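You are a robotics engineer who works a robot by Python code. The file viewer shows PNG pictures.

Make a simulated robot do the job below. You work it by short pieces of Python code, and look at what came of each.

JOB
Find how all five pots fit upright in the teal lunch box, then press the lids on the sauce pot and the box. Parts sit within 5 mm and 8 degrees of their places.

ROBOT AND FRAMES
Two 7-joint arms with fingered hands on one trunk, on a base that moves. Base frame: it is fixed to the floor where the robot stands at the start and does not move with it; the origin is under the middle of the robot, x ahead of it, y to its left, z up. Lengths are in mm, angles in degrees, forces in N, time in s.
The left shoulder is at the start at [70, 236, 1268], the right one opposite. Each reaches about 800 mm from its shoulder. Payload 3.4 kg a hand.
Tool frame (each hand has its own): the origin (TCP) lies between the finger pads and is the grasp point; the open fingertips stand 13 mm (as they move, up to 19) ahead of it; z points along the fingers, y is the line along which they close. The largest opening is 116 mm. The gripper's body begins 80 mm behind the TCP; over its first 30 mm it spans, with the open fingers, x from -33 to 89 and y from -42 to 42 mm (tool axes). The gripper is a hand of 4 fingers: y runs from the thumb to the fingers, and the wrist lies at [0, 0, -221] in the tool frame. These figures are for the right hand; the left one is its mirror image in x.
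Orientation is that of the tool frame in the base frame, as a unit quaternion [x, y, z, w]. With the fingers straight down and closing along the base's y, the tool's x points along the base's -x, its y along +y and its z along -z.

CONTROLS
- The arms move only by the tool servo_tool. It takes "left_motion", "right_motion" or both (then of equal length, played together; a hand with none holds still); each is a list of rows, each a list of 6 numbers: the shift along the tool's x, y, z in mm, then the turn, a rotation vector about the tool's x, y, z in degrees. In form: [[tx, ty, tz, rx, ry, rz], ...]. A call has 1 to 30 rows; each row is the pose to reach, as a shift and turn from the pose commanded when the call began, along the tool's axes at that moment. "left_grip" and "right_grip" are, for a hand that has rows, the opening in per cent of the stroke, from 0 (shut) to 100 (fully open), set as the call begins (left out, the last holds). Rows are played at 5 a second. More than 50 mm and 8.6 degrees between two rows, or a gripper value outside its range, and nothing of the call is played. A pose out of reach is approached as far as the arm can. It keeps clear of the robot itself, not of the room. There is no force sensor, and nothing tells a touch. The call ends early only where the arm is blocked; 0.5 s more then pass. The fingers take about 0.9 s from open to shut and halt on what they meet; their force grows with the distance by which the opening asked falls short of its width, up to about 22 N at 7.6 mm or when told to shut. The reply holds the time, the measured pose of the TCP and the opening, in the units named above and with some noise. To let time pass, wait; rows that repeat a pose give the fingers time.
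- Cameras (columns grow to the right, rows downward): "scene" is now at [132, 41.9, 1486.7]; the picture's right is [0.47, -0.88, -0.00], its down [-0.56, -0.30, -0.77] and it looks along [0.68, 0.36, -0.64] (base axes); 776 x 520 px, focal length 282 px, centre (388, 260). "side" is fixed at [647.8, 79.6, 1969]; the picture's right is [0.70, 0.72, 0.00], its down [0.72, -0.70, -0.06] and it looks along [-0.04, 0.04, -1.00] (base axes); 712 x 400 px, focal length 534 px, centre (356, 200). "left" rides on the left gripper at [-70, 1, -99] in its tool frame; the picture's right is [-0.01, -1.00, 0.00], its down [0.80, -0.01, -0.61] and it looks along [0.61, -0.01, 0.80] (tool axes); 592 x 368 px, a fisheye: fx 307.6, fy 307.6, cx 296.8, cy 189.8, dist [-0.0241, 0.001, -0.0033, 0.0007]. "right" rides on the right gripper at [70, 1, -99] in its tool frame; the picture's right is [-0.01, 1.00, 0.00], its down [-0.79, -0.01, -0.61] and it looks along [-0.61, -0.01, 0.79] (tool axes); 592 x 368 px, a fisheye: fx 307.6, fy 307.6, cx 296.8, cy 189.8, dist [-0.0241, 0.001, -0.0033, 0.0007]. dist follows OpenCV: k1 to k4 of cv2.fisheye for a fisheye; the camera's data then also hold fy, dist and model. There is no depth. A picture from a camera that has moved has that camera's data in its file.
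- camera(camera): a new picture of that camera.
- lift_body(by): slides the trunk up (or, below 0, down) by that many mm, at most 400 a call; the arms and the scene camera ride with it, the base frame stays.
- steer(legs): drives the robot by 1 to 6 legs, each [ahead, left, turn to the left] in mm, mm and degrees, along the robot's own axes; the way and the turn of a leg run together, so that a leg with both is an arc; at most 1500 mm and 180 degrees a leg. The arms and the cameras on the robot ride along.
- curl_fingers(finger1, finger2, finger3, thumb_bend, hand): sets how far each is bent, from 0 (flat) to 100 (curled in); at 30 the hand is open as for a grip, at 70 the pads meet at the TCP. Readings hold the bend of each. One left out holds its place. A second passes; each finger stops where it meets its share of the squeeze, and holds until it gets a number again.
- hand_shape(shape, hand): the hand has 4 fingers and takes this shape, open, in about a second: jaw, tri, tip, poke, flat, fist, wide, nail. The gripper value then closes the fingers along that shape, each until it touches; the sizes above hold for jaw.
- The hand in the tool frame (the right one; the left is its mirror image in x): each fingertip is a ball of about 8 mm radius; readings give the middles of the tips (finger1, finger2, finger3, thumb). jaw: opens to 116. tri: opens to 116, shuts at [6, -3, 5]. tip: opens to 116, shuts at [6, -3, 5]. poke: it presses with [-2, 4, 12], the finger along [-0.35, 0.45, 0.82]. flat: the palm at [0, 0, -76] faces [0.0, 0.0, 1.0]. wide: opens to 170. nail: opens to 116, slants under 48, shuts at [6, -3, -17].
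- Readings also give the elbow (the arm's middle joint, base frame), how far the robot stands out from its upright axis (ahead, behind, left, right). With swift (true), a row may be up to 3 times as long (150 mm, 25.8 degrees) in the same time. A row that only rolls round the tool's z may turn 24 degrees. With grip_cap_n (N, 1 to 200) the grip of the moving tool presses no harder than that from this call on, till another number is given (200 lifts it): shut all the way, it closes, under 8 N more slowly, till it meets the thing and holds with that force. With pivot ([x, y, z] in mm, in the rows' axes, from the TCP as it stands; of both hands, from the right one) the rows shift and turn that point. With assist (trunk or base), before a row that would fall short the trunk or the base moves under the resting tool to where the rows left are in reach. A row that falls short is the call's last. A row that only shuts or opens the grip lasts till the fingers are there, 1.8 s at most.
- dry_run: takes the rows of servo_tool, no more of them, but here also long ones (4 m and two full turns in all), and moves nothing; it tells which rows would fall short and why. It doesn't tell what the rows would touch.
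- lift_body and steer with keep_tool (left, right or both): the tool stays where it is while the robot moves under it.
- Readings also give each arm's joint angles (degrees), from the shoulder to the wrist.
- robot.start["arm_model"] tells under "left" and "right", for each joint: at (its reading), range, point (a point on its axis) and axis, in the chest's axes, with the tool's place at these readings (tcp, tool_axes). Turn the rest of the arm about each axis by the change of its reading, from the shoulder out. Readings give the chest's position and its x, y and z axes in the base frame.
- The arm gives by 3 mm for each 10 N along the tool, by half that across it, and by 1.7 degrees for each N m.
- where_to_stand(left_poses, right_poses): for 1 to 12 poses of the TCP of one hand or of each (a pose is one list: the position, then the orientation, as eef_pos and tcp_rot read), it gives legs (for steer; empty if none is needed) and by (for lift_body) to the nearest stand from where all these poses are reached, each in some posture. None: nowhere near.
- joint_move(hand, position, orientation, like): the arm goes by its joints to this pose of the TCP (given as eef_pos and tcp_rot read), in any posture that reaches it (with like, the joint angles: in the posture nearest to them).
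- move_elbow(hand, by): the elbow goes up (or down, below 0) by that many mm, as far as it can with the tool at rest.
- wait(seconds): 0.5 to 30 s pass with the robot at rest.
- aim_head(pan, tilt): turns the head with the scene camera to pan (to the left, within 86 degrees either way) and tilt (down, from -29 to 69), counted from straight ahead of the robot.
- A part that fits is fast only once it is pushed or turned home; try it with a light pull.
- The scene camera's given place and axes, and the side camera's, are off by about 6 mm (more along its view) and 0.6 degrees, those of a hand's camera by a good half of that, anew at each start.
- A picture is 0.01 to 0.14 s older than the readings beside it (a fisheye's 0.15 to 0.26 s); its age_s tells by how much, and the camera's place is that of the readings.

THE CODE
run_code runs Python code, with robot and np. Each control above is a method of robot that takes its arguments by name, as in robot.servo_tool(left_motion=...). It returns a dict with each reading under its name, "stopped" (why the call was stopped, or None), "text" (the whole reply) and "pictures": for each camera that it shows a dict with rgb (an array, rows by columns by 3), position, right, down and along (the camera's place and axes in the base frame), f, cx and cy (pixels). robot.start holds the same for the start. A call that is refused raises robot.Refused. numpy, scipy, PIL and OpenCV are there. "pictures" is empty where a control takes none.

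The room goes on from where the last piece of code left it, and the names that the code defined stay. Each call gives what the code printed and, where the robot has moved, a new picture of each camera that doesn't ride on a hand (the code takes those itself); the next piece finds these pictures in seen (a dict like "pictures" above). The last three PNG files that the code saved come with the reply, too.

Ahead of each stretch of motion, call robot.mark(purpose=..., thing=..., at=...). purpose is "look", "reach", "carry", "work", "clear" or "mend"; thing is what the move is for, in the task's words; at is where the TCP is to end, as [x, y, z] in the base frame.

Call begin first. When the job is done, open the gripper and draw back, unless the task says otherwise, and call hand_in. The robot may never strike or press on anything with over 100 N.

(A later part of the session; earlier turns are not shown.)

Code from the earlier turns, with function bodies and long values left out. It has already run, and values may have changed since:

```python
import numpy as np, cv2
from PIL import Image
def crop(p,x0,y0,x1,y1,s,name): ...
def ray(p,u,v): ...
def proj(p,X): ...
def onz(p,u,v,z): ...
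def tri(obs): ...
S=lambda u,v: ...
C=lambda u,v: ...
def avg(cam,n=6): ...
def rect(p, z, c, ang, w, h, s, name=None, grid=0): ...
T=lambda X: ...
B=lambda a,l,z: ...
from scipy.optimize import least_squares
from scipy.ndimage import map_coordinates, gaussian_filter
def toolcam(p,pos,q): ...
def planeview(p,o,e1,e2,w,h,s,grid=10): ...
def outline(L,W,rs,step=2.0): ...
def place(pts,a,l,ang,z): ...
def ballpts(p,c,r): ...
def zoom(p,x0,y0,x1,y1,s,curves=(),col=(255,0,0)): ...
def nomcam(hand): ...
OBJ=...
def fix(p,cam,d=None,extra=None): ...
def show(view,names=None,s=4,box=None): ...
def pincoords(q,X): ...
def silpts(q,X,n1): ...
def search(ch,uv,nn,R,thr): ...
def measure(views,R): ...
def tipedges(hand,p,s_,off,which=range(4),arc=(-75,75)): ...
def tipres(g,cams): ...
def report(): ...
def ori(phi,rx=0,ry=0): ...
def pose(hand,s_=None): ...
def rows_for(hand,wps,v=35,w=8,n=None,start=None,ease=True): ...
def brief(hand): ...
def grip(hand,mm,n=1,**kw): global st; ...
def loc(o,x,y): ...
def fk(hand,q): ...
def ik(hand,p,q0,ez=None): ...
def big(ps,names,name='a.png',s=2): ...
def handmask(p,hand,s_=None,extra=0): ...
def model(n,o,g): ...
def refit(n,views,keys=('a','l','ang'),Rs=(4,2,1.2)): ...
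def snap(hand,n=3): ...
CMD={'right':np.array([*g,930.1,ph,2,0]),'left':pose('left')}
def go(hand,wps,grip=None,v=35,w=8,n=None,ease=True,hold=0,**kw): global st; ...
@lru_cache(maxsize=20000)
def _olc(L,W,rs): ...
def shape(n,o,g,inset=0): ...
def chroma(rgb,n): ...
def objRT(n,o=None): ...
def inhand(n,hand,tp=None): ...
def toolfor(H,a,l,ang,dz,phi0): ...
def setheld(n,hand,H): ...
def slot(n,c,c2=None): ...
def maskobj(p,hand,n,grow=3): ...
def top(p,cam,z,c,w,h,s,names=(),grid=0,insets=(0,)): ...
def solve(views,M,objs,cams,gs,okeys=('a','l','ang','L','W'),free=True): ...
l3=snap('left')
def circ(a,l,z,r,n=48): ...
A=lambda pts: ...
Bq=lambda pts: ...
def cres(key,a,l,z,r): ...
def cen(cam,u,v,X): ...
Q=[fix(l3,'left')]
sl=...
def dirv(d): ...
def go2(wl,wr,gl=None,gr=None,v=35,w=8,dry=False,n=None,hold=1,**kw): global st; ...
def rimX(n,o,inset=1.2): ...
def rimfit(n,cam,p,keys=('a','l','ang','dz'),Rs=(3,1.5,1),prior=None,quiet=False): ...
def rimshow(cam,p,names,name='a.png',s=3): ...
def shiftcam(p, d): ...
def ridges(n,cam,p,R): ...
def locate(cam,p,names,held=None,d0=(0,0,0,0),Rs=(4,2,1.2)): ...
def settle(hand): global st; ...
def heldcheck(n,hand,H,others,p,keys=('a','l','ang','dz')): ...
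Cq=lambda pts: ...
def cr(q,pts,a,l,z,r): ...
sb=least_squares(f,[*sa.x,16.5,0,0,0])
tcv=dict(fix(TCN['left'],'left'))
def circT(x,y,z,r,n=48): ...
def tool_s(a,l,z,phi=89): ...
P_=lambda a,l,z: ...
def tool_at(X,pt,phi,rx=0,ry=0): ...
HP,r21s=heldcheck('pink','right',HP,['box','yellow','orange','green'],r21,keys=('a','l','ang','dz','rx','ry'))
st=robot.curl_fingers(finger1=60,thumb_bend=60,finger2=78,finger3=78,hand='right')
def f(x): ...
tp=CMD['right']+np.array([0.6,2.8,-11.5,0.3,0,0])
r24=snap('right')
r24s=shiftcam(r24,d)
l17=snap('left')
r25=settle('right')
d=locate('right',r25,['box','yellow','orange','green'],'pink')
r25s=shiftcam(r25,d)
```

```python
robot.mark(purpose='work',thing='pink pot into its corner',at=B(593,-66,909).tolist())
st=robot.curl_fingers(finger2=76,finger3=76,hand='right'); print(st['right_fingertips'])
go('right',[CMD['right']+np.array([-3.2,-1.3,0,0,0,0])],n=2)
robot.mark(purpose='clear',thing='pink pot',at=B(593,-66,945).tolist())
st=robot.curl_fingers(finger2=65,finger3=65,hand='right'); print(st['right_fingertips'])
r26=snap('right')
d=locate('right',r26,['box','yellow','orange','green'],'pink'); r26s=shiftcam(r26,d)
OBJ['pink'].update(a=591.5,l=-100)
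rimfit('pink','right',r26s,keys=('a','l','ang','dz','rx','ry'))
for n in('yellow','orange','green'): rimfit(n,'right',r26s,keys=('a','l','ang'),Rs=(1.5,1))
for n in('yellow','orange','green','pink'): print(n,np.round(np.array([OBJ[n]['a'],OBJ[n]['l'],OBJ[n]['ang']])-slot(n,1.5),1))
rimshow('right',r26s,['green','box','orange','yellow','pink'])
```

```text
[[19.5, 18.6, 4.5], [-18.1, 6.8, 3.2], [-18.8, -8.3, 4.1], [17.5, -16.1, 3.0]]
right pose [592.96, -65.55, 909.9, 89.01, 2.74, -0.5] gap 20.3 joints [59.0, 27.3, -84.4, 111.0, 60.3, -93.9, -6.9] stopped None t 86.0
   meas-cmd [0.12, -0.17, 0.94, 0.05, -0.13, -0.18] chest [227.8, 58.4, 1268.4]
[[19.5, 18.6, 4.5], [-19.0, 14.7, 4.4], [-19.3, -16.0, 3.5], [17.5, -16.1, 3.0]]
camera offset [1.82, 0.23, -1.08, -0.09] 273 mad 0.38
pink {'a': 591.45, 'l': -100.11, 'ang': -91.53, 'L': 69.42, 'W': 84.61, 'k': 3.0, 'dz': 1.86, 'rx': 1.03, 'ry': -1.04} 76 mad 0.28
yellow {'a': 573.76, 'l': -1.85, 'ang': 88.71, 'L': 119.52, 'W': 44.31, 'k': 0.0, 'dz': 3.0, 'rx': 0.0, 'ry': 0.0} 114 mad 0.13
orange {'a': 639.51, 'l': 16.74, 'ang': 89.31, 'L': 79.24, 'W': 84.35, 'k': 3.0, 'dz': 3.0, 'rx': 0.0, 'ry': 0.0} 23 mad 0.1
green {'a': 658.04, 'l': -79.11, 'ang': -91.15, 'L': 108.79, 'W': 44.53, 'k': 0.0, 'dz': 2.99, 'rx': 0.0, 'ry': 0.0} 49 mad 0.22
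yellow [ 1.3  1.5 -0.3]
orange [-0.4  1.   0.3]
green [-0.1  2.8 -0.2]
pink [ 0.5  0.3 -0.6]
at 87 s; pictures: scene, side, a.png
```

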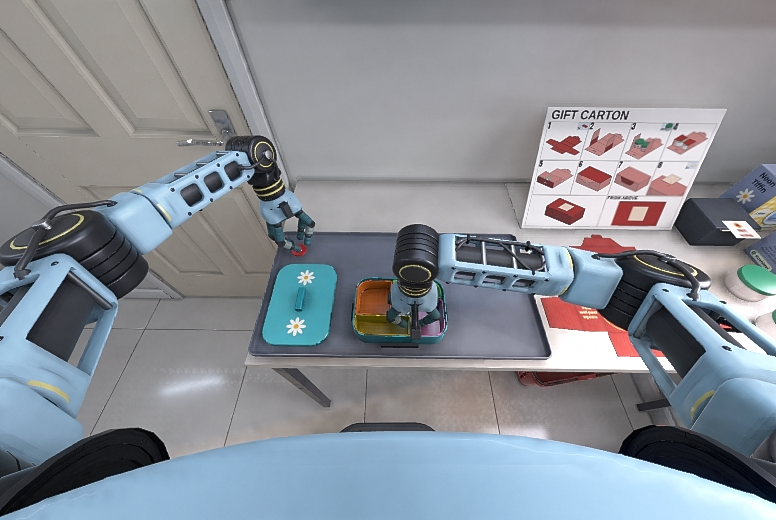

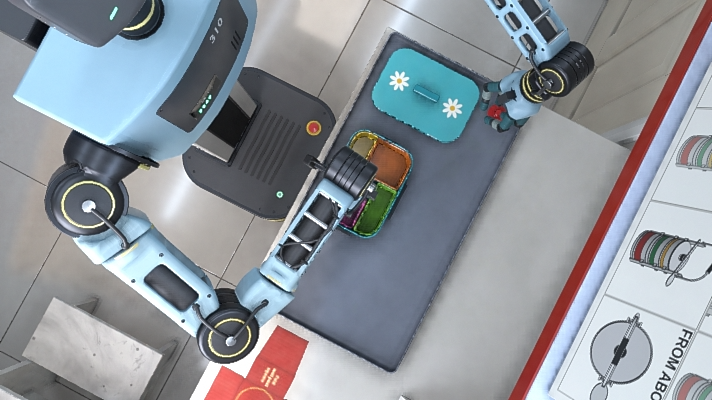

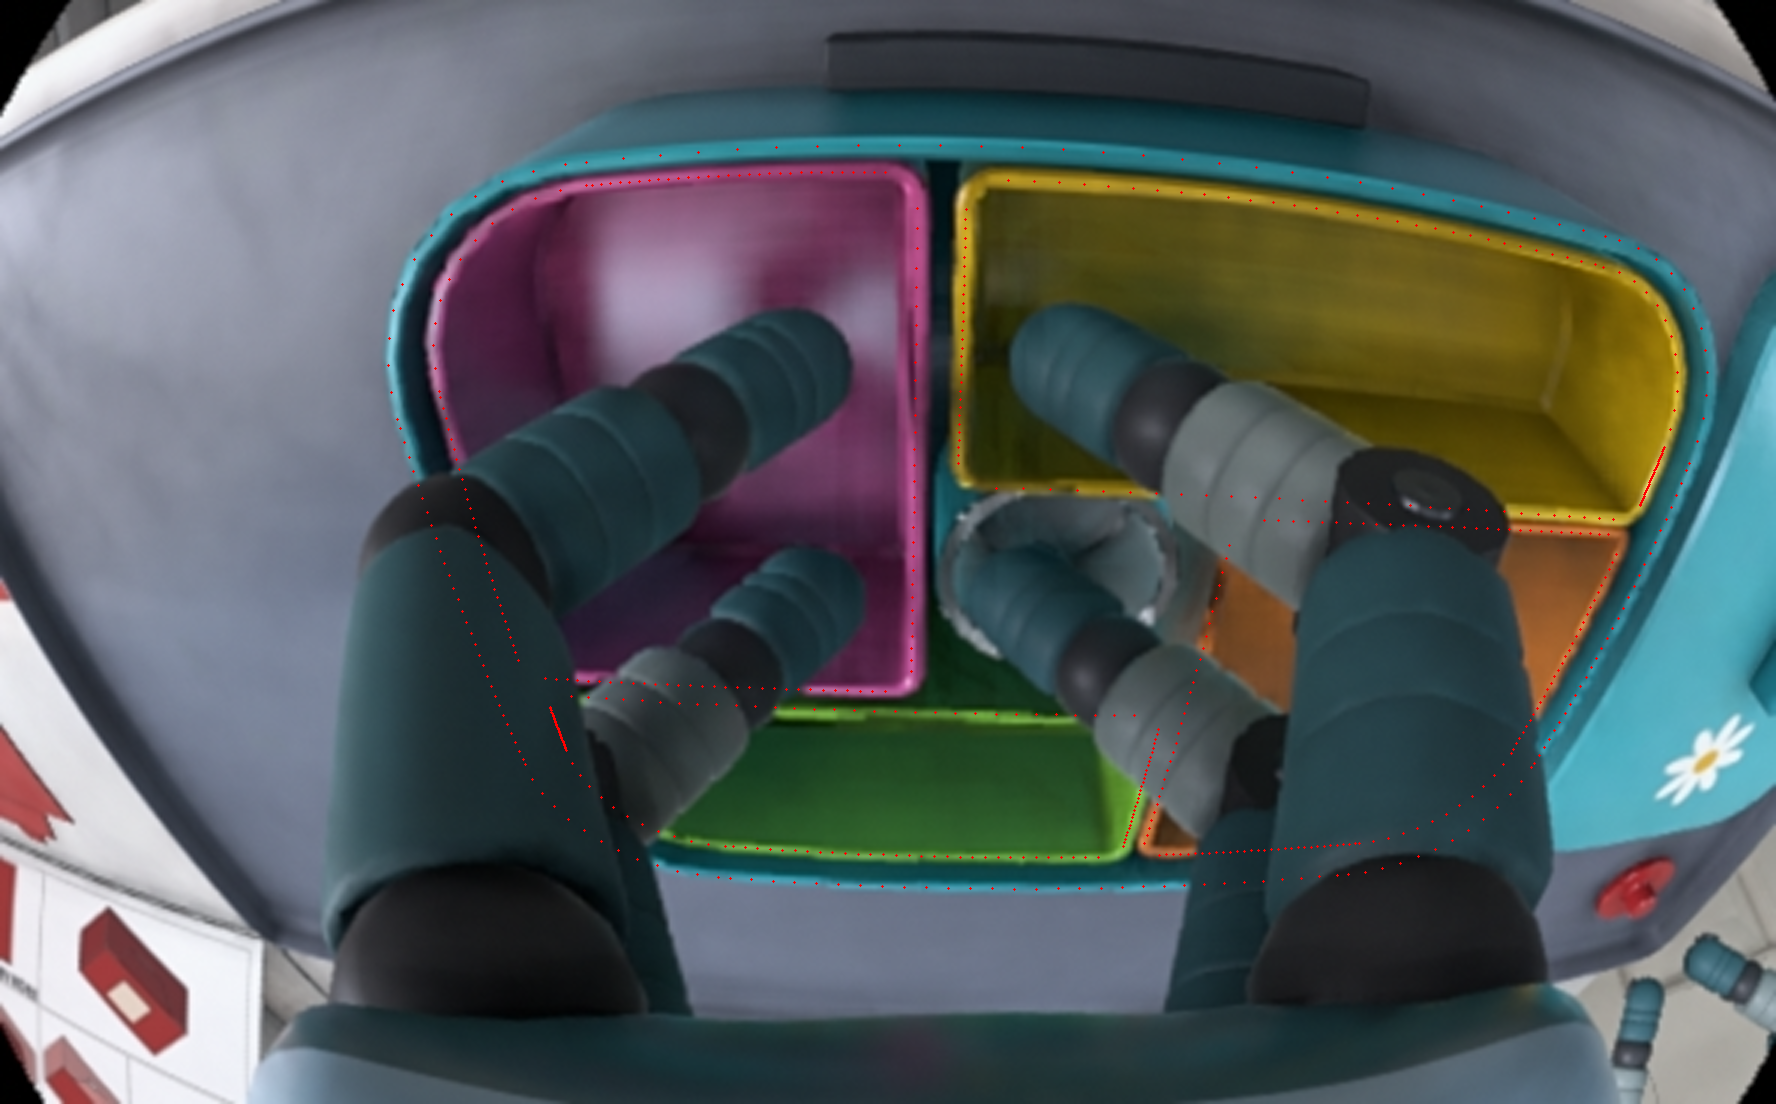

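```python
Eq=lambda pts:[(245+(u+.5)/11-.5,10+(v+.5)/11-.5) for u,v in pts]
dsc=Eq([(185,545),(215,430),(300,295),(400,228),(510,196),(620,186),(740,200),(860,255),(970,355),(1040,470),(1062,560),(1045,670),(980,770),(880,855),(760,905),(620,925),(480,900),(350,835),(250,740),(200,640)])
kt=Eq([(478,680),(510,600),(620,552),(730,595),(775,680),(740,760),(620,808),(510,765)])
kb=Eq([(440,570),(480,490),(550,435),(620,420),(700,435),(770,495),(800,570)])
q=fix(l17,'left')
def f(x):
    Q[0]=shiftcam(fix(l3,'left'),[*(sb.x[6:9]+x[8:11]),0])
    return np.r_[cr(q,dsc,*x[:4]),cr(q,kt,x[0],x[1],x[4],x[5]),cr(q,kb,*x[:3],x[6]),cr(q,Eq([(620,158)]),x[0],x[1],x[7],x[3]),
      np.array(cres('disc',*x[:4])+cres('ktop',x[0],x[1],x[4],x[5]+.4)+cres('kbase',*x[:3],x[6]))*.5,np.array(cen('side',417,250,x[:3])+cen('scene',298,500,x[:3]))*.2,x[8:11]*.6]
sc_=least_squares(f,[*sl.x,8,868,0,0,0]); print('a,l,zdisc,r,zknob,rtop,rbase,zdiscbottom',np.round(sc_.x,2).tolist(),np.std(sc_.fun))
RLD=sc_.x.copy()
ims=[]
for cam,p in(('right',r26s),('right',r21s)):
    q2=fix(p,cam); cs=[proj(q2,circ(*RLD[:4],24)),proj(q2,circ(RLD[0],RLD[1],RLD[4],RLD[5],12))]
    m=np.vstack(cs).mean(0).astype(int); ims.append(zoom(p,m[0]-25,m[1]-25,m[0]+25,m[1]+25,14,cs,(255,255,0)))
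Image.fromarray(np.hstack(ims)).save('a.png')
# the near fingertips' shape, in their own plane
tv=dict(tcv); tv['rgb']=l17['rgb']
Image.fromarray(np.vstack([planeview(tv,(19,0,5),(0,1,0),(0,0,1),70,50,14,5),planeview(tv,(-19,0,5),(0,1,0),(0,0,1),70,50,14,5)])).save('b.png')
rr=snap('right'); Image.fromarray(zoom(rr,520,265,592,368,12)).save('c.png')
```

```text
a,l,zdisc,r,zknob,rtop,rbase,zdiscbottom [793.8, 217.31, 868.8, 19.17, 877.68, 6.38, 7.59, 865.44, 1.44, -0.79, 0.26] 0.3654094452716684
at 87 s; pictures: a.png, b.png, c.png
```

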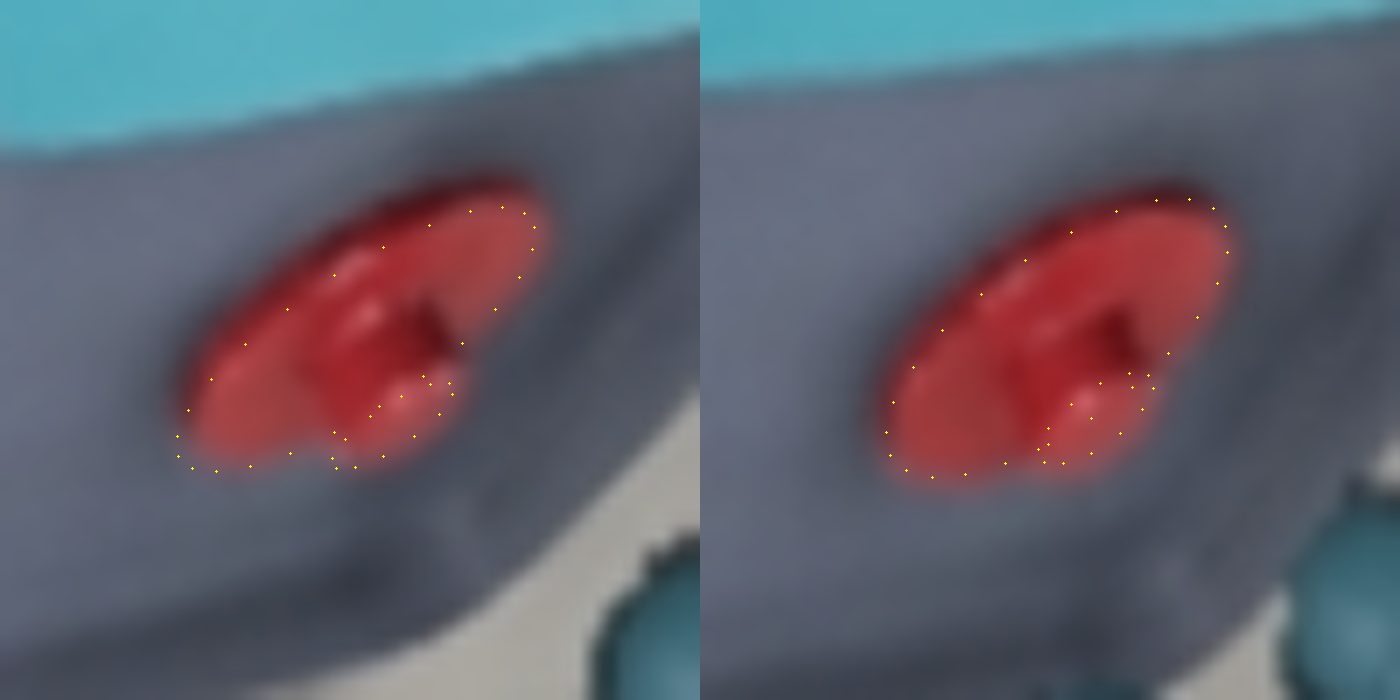

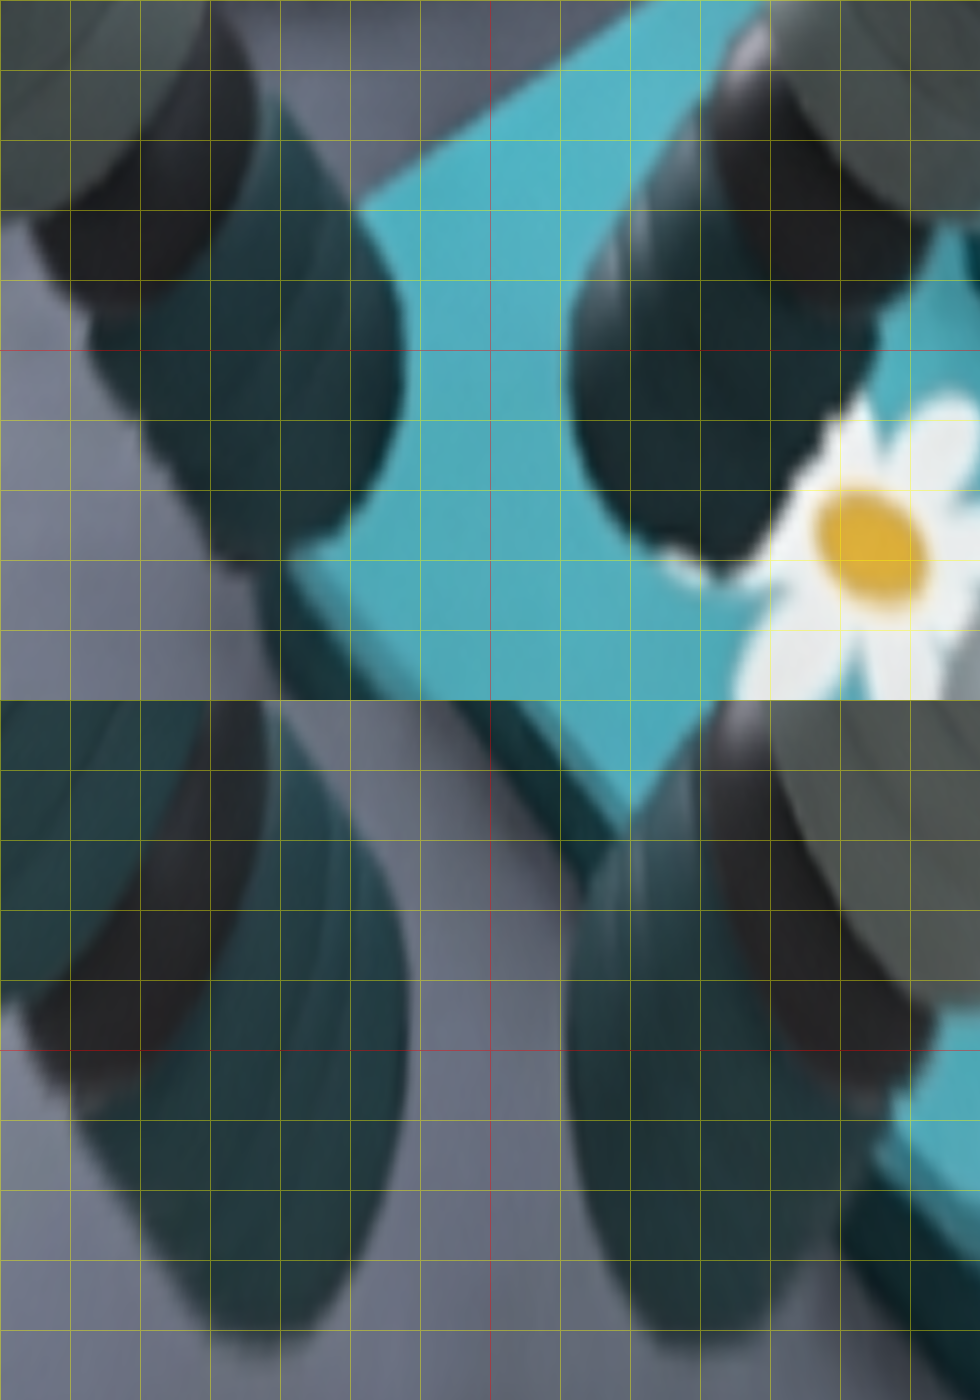

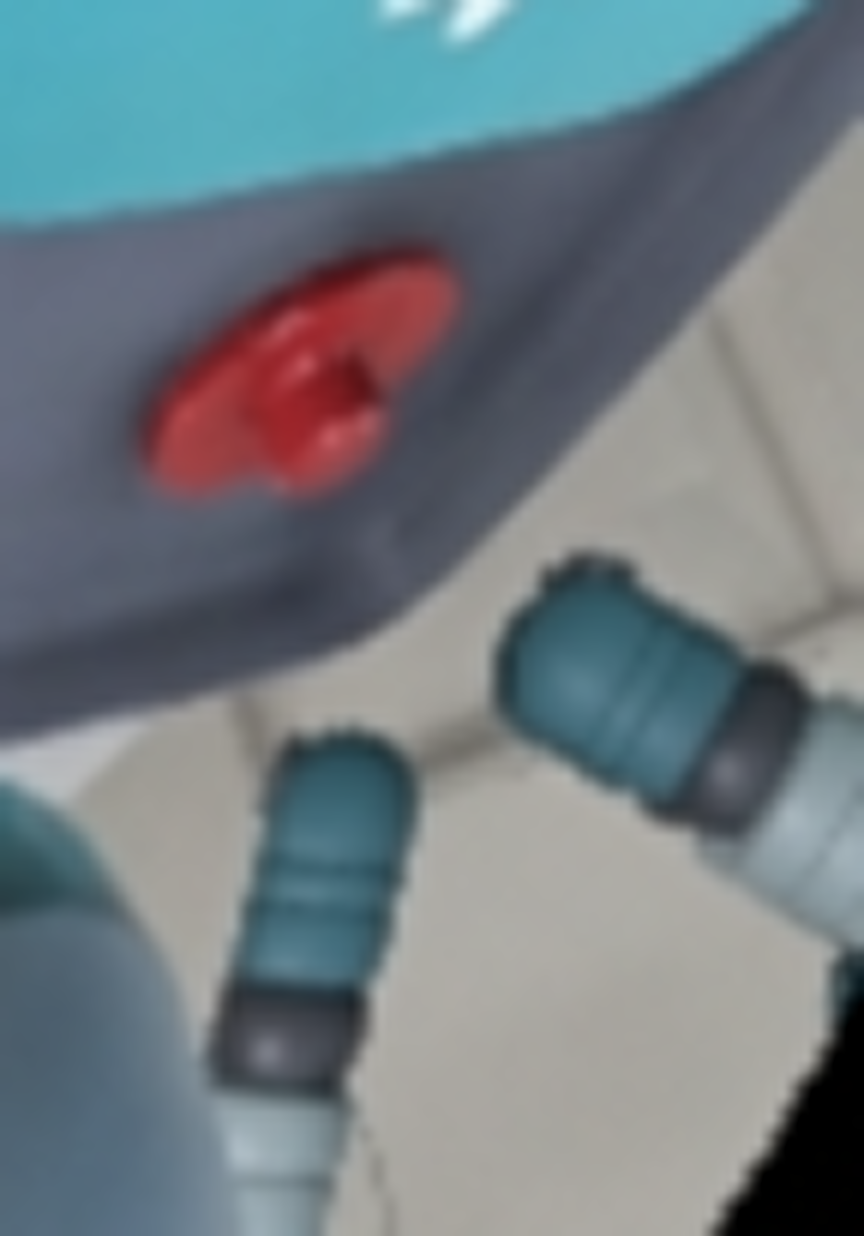

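```python
robot.mark(purpose='reach',thing='sauce pot lid',at=B(RLD[0],RLD[1],870).tolist())
st=robot.hand_shape(shape='nail',hand='left'); brief('left'); print(st['left_fingertips'],st['left_bend'],st['left_shape'])
l18=snap('left'); Image.fromarray(zoom(l18,0,0,592,368,2)).save('a.png')
sc=avg('scene',2); Image.fromarray(zoom(sc,240,170,350,280,9)).save('b.png')
```

```text
left pose [778.64, 205.27, 922.7, 134.0, -0.03, 15.31] gap 114.0 joints [71.6, 32.5, -81.2, 57.1, -88.4, 86.3, -23.3] stopped None t 87.8
[[-18.8, 64.1, 5.7], [19.1, 64.1, 5.2], [19.2, -64.6, 6.3], [-19.2, -63.5, 4.5]] [31.0, 32.0, 32.0, 31.0] nail
at 88 s; pictures: scene, side, a.png, b.png
```

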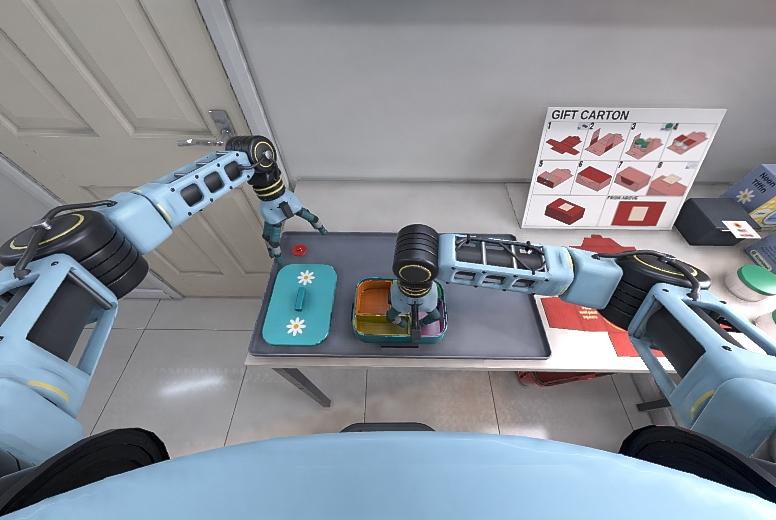

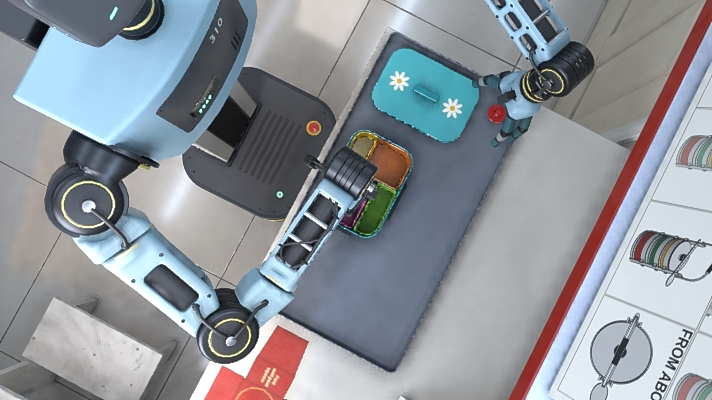

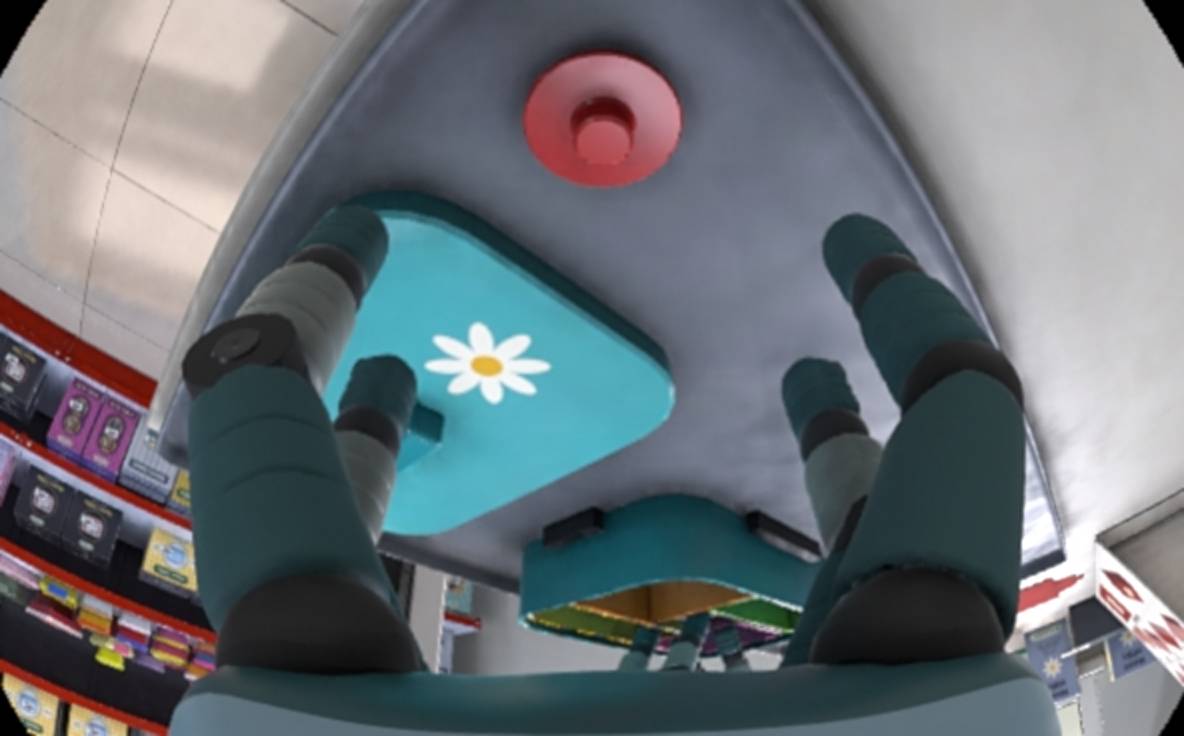

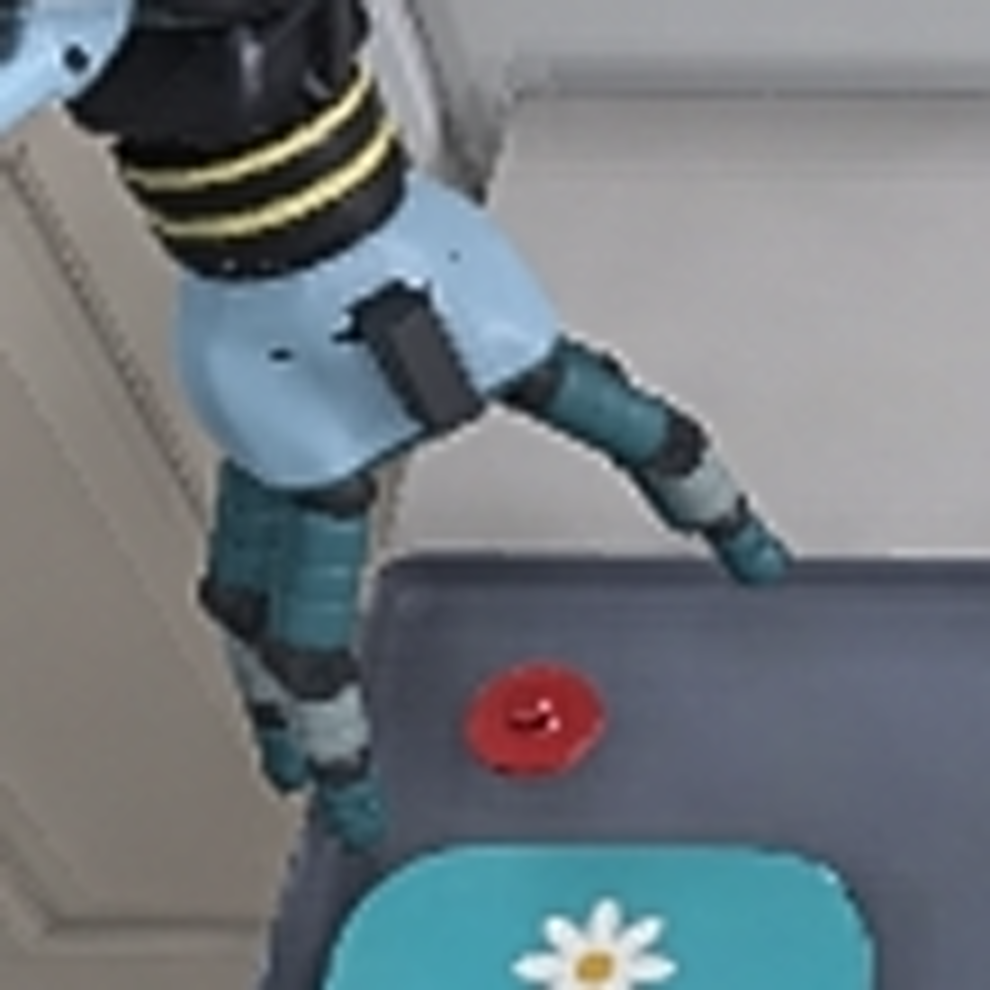

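```python
c=CMD['right']; cl=CMD['left']
wr=[[c[0],c[1],938,*c[3:]],[c[0]+3,c[1]-40,968,98,1,0],[610,-290,985,135,0,0]]
wl=[[*(RLD[:2]+17*dirv(224)),918,134,0,10]]
go2(wl,wr,gl=26,hold=2)
print(st['left_fingertips'],st['left_bend'])
l19=snap('left'); r27=snap('right'); sc=avg('scene',3); side13=avg('side',4)
Image.fromarray(np.vstack([zoom(l19,0,0,592,368,2),zoom(r27,0,0,592,368,2)])).save('a.png')
Image.fromarray(zoom(sc,240,170,350,280,9)).save('b.png')
Image.fromarray(top(side13,'side',900,(616,-40),220,160,7,['yellow','orange','green','pink'])).save('c.png')
```

```text
left pose [781.17, 203.99, 917.2, 134.06, -0.12, 10.13] gap 25.5 joints [71.7, 33.6, -82.9, 61.8, -92.4, 83.4, -19.2] stopped None t 90.9
   meas-cmd [-0.4, -1.51, -0.8, 0.06, -0.12, 0.13]
right pose [609.65, -289.68, 983.6, 134.9, -0.1, -0.06] gap 20.3 joints [62.0, 74.2, -72.3, 126.1, 78.4, -86.6, -83.7] stopped None t 90.9
   meas-cmd [-0.35, 0.32, -1.4, -0.1, -0.1, -0.06]
[[-19.2, 20.9, -17.3], [19.4, 21.8, -16.9], [19.3, -20.9, -16.8], [-19.4, -20.8, -16.8]] [65.0, 65.0, 65.0, 48.0]
at 91 s; pictures: scene, side, a.png, b.png, c.png
```

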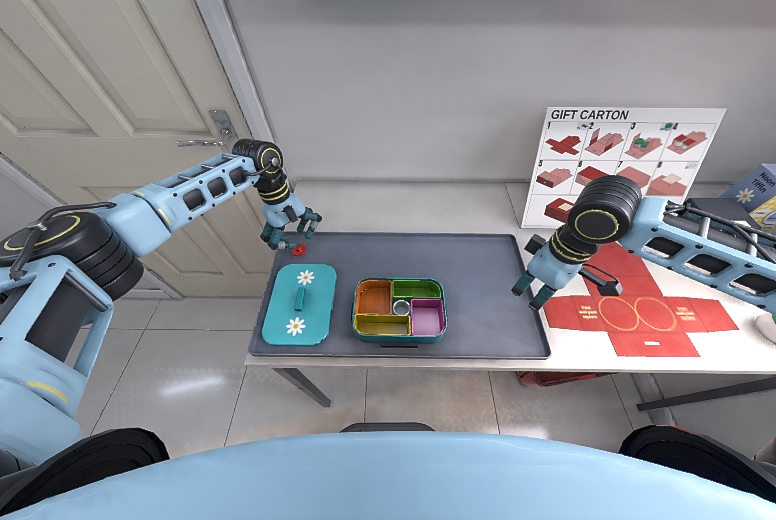

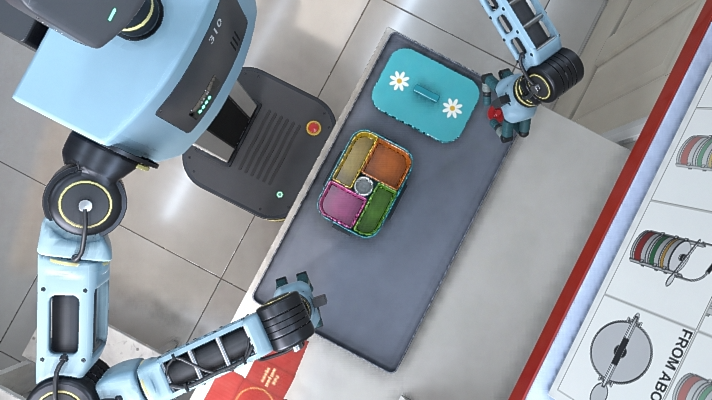

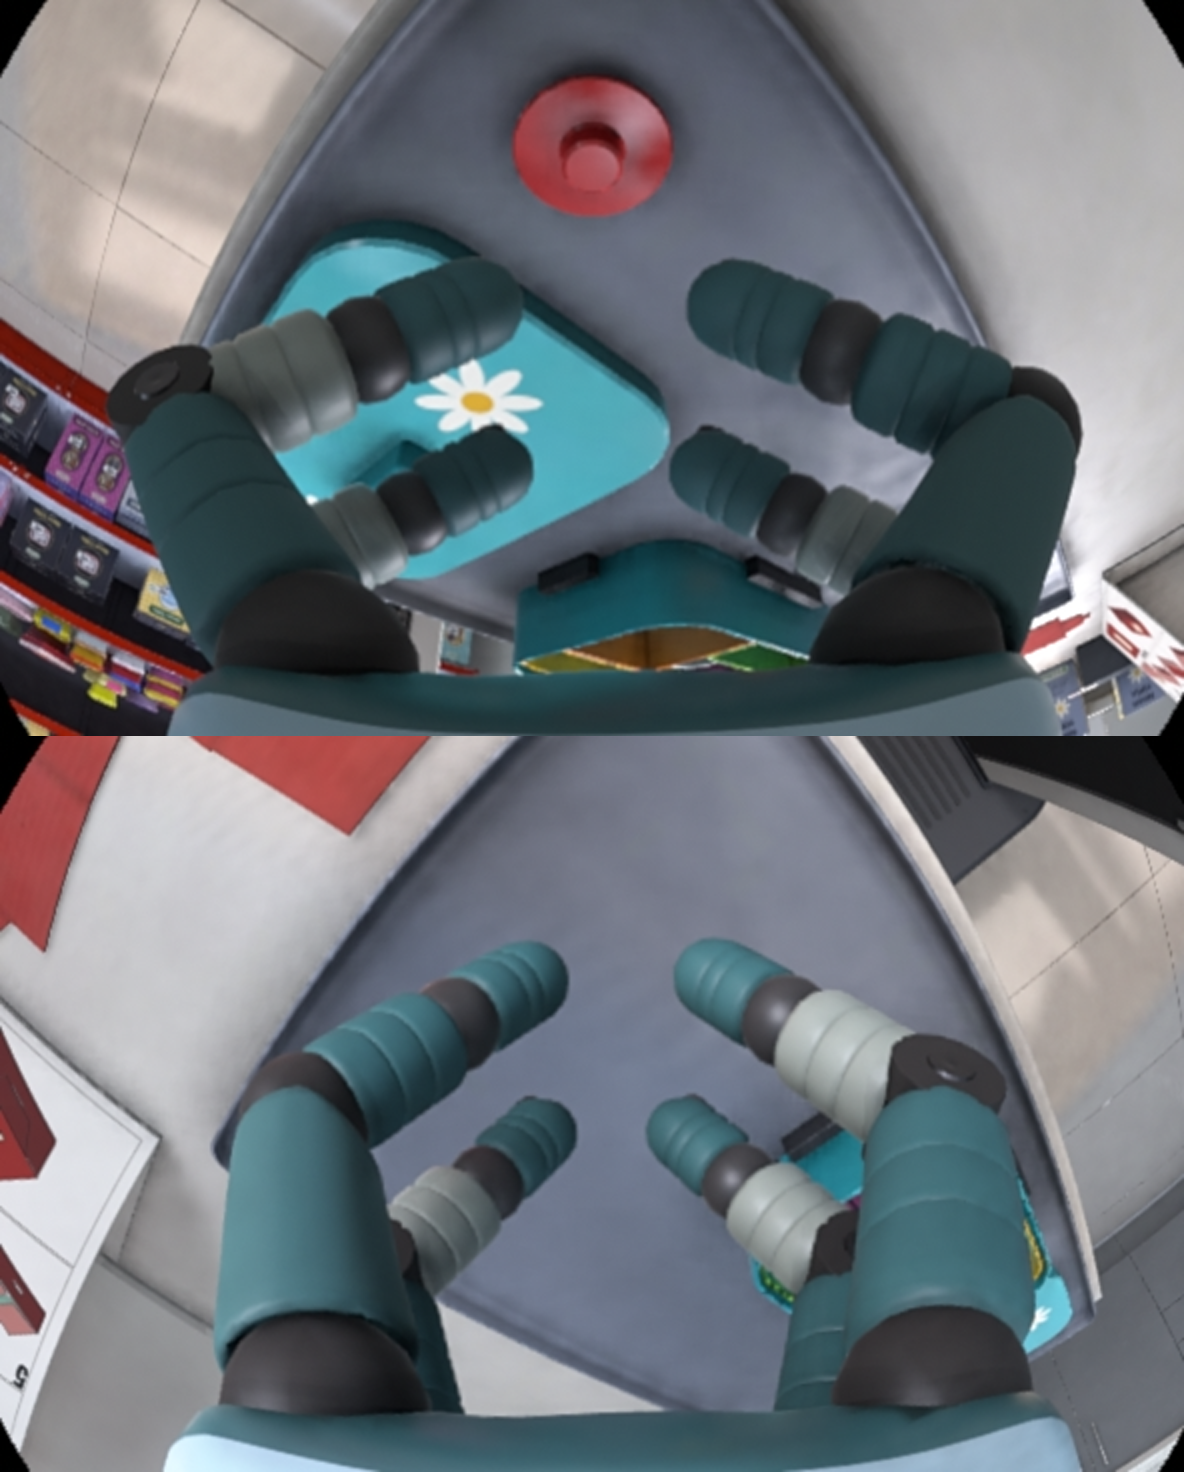

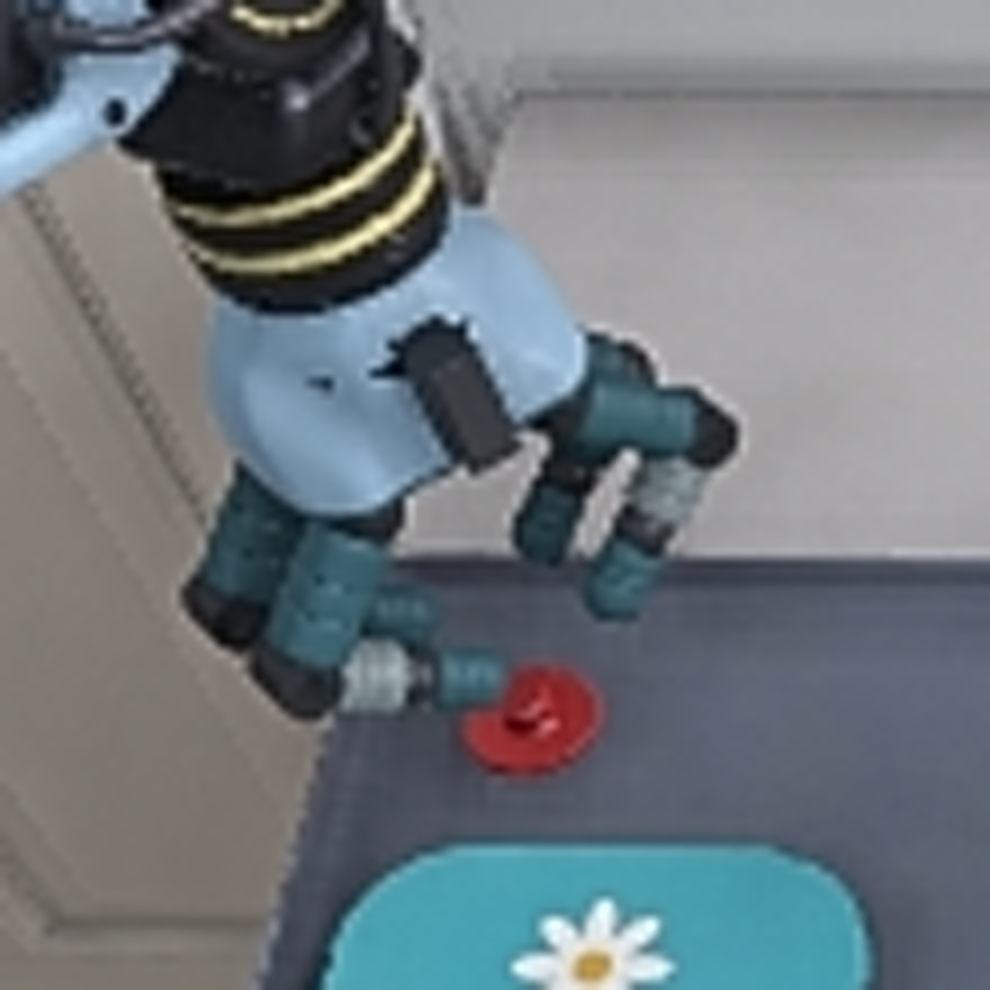

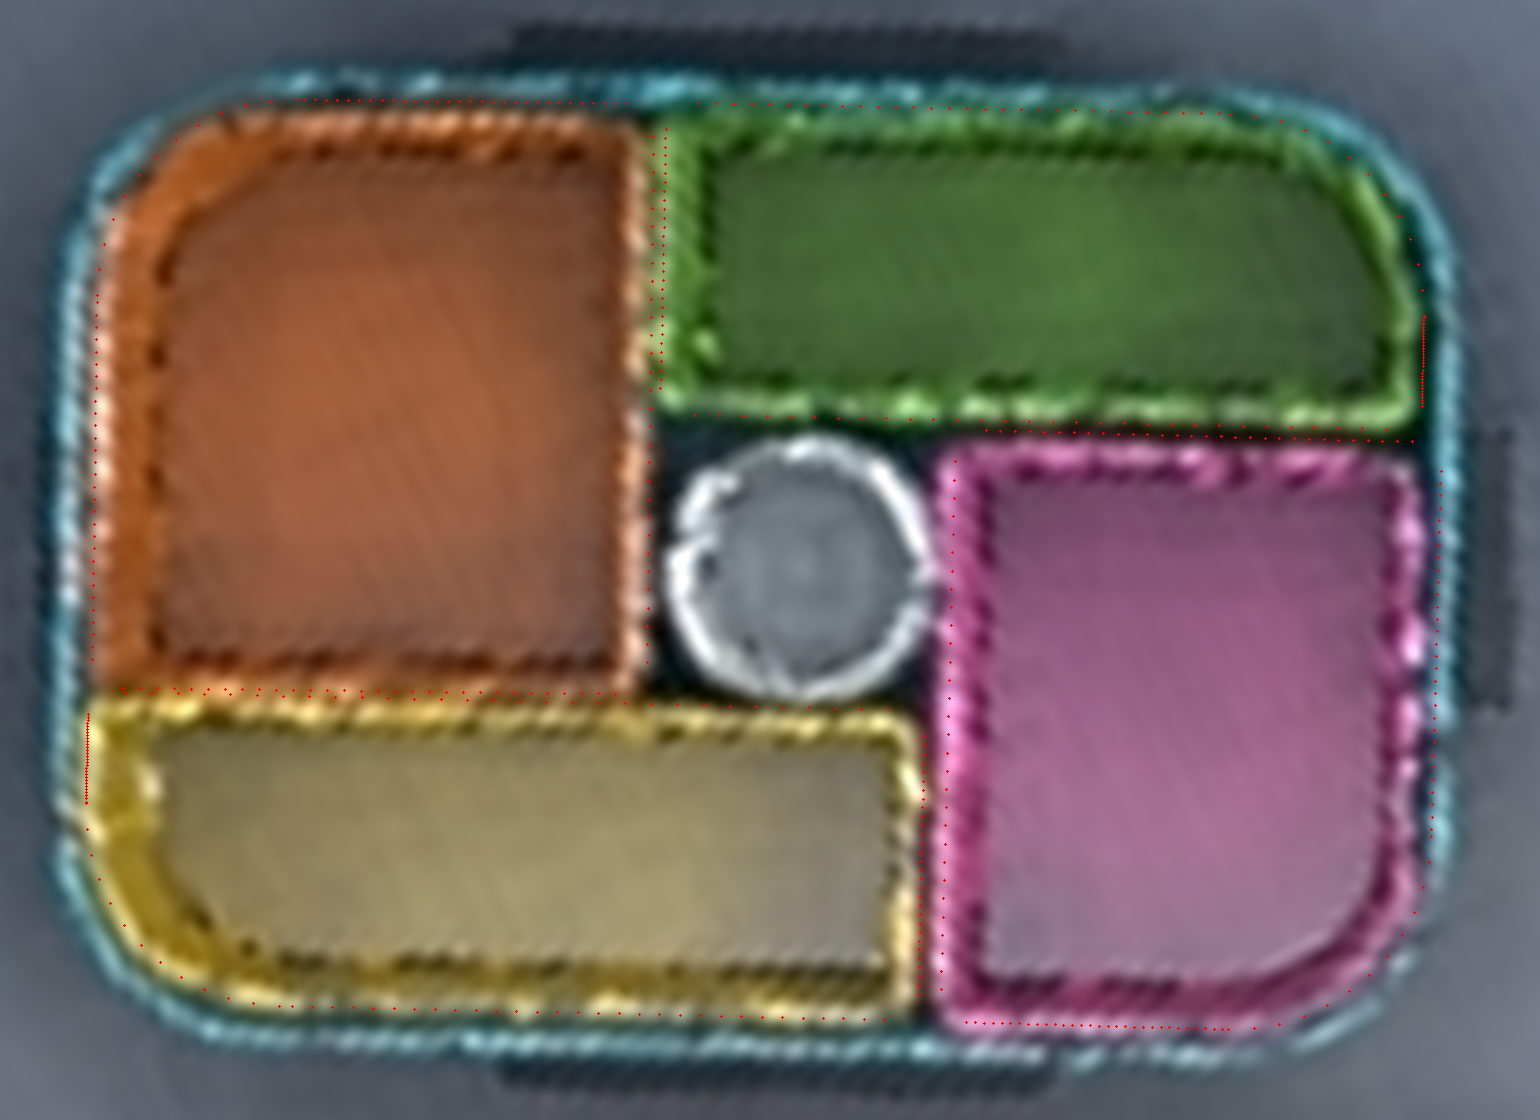

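```python
tv=dict(tcv); tv['rgb']=l19['rgb']
Image.fromarray(np.vstack([planeview(tv,(19,0,-17),(0,1,0),(0,0,1),110,60,12,5),planeview(tv,(-19,0,-17),(0,1,0),(0,0,1),110,60,12,5)])).save('a.png')
def redfit(p,hand,x0,free=(0,1,2),tool=False):
    q=dict(tcv) if tool else fix(p,hand); ch=gaussian_filter(chroma(p['rgb'],'red'),.6); x=np.array(x0,float)
    for R in(5,2):
        X=np.vstack([circ(x[0],x[1],x[2],19.17,72),circ(x[0],x[1],x[2]-3.2,19.17,72)]); I=[];U=[];N=[]
        for i,uv,nn in silpts(q,X,72):
            e=search(ch,uv,nn,R,15)
            if e is not None and not p['mask'][int(e[1]),int(e[0])]: I.append(i);U.append(e);N.append(nn)
        def f(y):
            xx=x.copy(); xx[list(free)]=y; X=np.vstack([circ(xx[0],xx[1],xx[2],19.17,72),circ(xx[0],xx[1],xx[2]-3.2,19.17,72)])
            return ((proj(q,X[I])-U)*N).sum(1)
        s_=least_squares(f,x[list(free)],loss='cauchy',f_scale=.5); x[list(free)]=s_.x
    print('red lid',np.round(x,2).tolist(),len(I),np.median(np.abs(s_.fun)).round(2)); return x
for p in(l17,l18,l19):
    p['mask']=np.zeros((368,592),bool); redfit(p,'left',RLD[:3]); redfit(p,'left',RLD[:3],free=(0,1))
```

```text
red lid [793.19, 216.78, 867.45] 70 0.21
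red lid [793.73, 217.25, 868.8] 70 0.39
red lid [793.61, 217.08, 868.23] 70 0.2
red lid [793.84, 217.3, 868.8] 70 0.28
red lid [794.18, 217.37, 867.92] 70 0.26
red lid [794.52, 217.7, 868.8] 70 0.28
at 91 s; pictures: a.png
```

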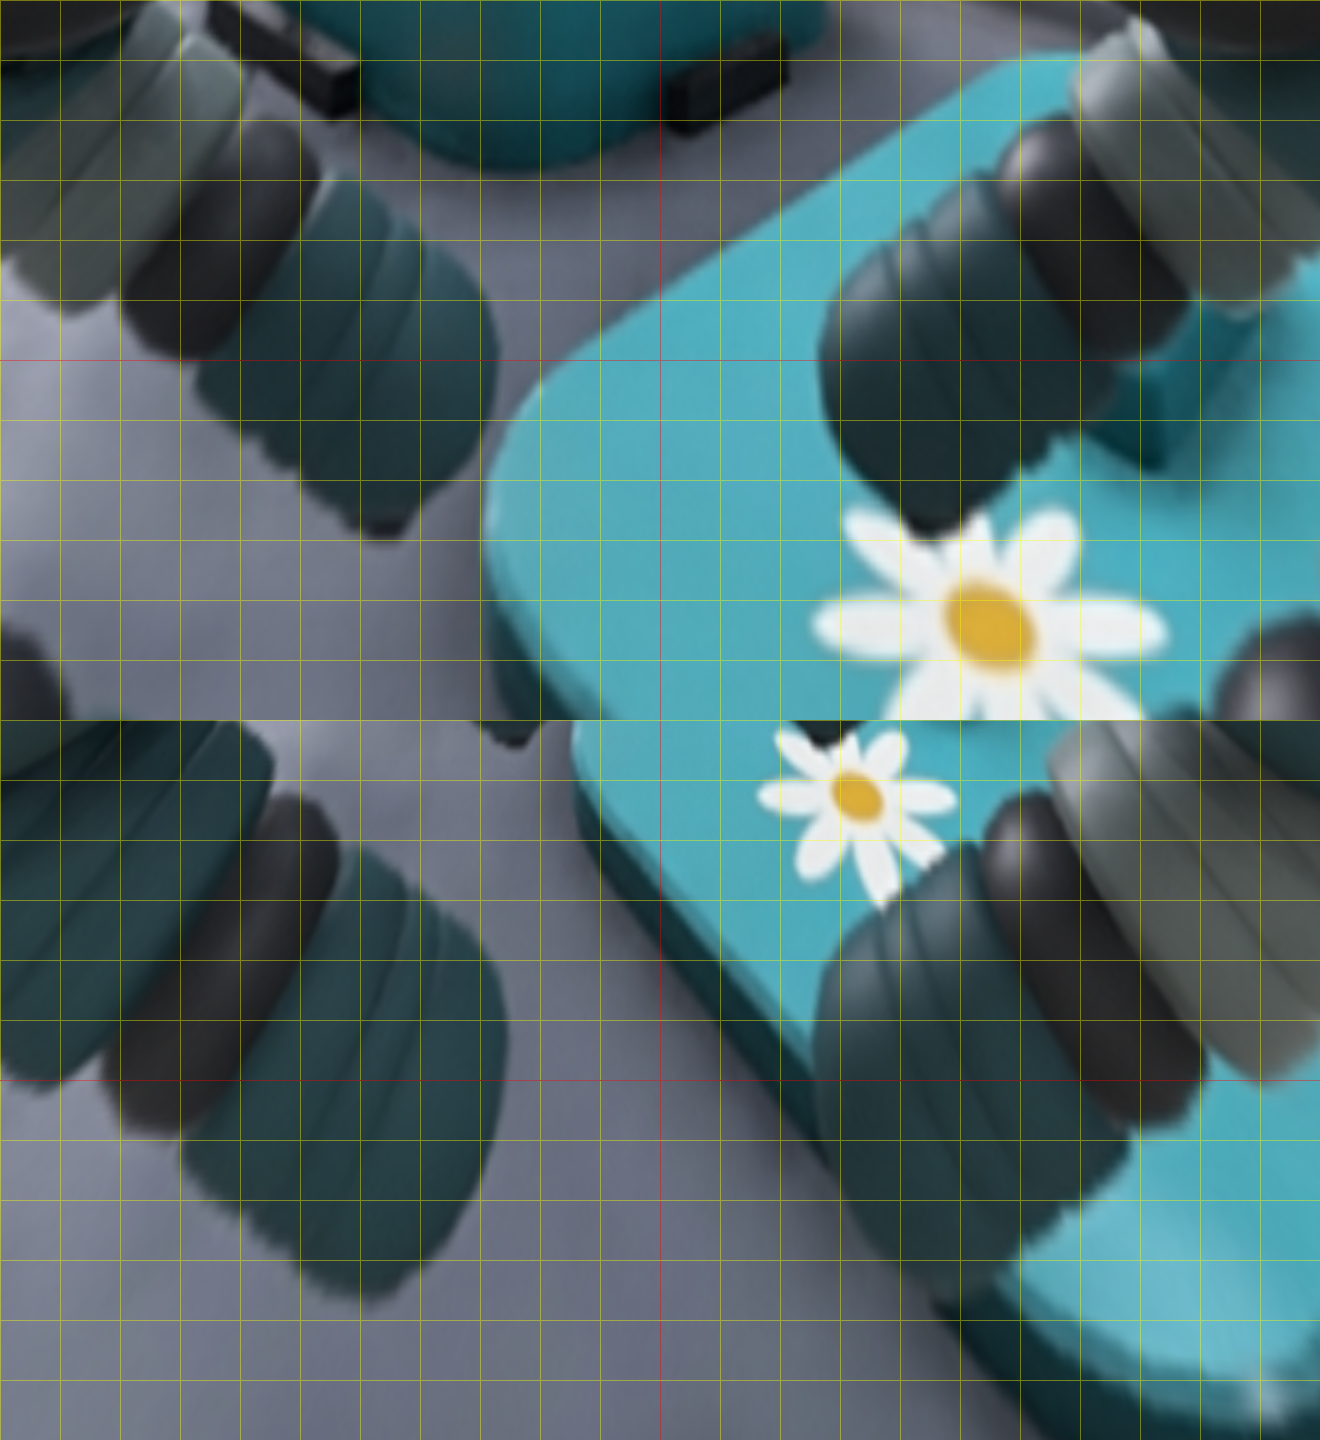

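```python
RL=np.array([794.2,217.4,868.3]); off=pose('left')-CMD['left']; off[3:]=0
PT=np.array([-19.2,0,-17.])
tp=np.array(tool_at([RL[0],RL[1],RL[2]+11+7],PT,134,0,10))-off
go('left',[tp],grip=17.5,v=14,hold=3); print(st['left_fingertips'])
l20=snap('left'); l20['mask']=np.zeros((368,592),bool)
def tipsw(hand):
    tpm=pose(hand); return np.array([T(B(*tpm[:3])+ori(*tpm[3:])@np.array(t)) for t in st[hand+'_fingertips']])
print(tipsw('left'))
q=fix(l20,'left'); cs=[proj(q,circ(*RL,19.17)),proj(q,circ(RL[0],RL[1],RL[2]+8.9,6.4,24))]
Image.fromarray(zoom(l20,220,50,380,210,8,cs,(255,255,0))).save('a.png')
```

```text
left pose [777.78, 202.71, 872.9, 134.06, -0.1, 9.88] gap 16.7 joints [67.7, 31.2, -84.0, 57.7, -93.7, 78.4, -21.2] stopped None t 92.8
   meas-cmd [-1.09, -1.01, -0.79, 0.06, -0.1, -0.12] chest [226.6, 57.5, 1268.3]
[[-18.8, 17.0, -17.3], [19.3, 16.3, -16.6], [18.8, -17.5, -16.8], [-18.9, -16.0, -16.8]]
[[781.4 229.8 886.7]
 [754.9 203.2 892.6]
 [778.7 179.2 892.6]
 [804.4 206.1 886.2]]
at 93 s; pictures: scene, side, a.png
```

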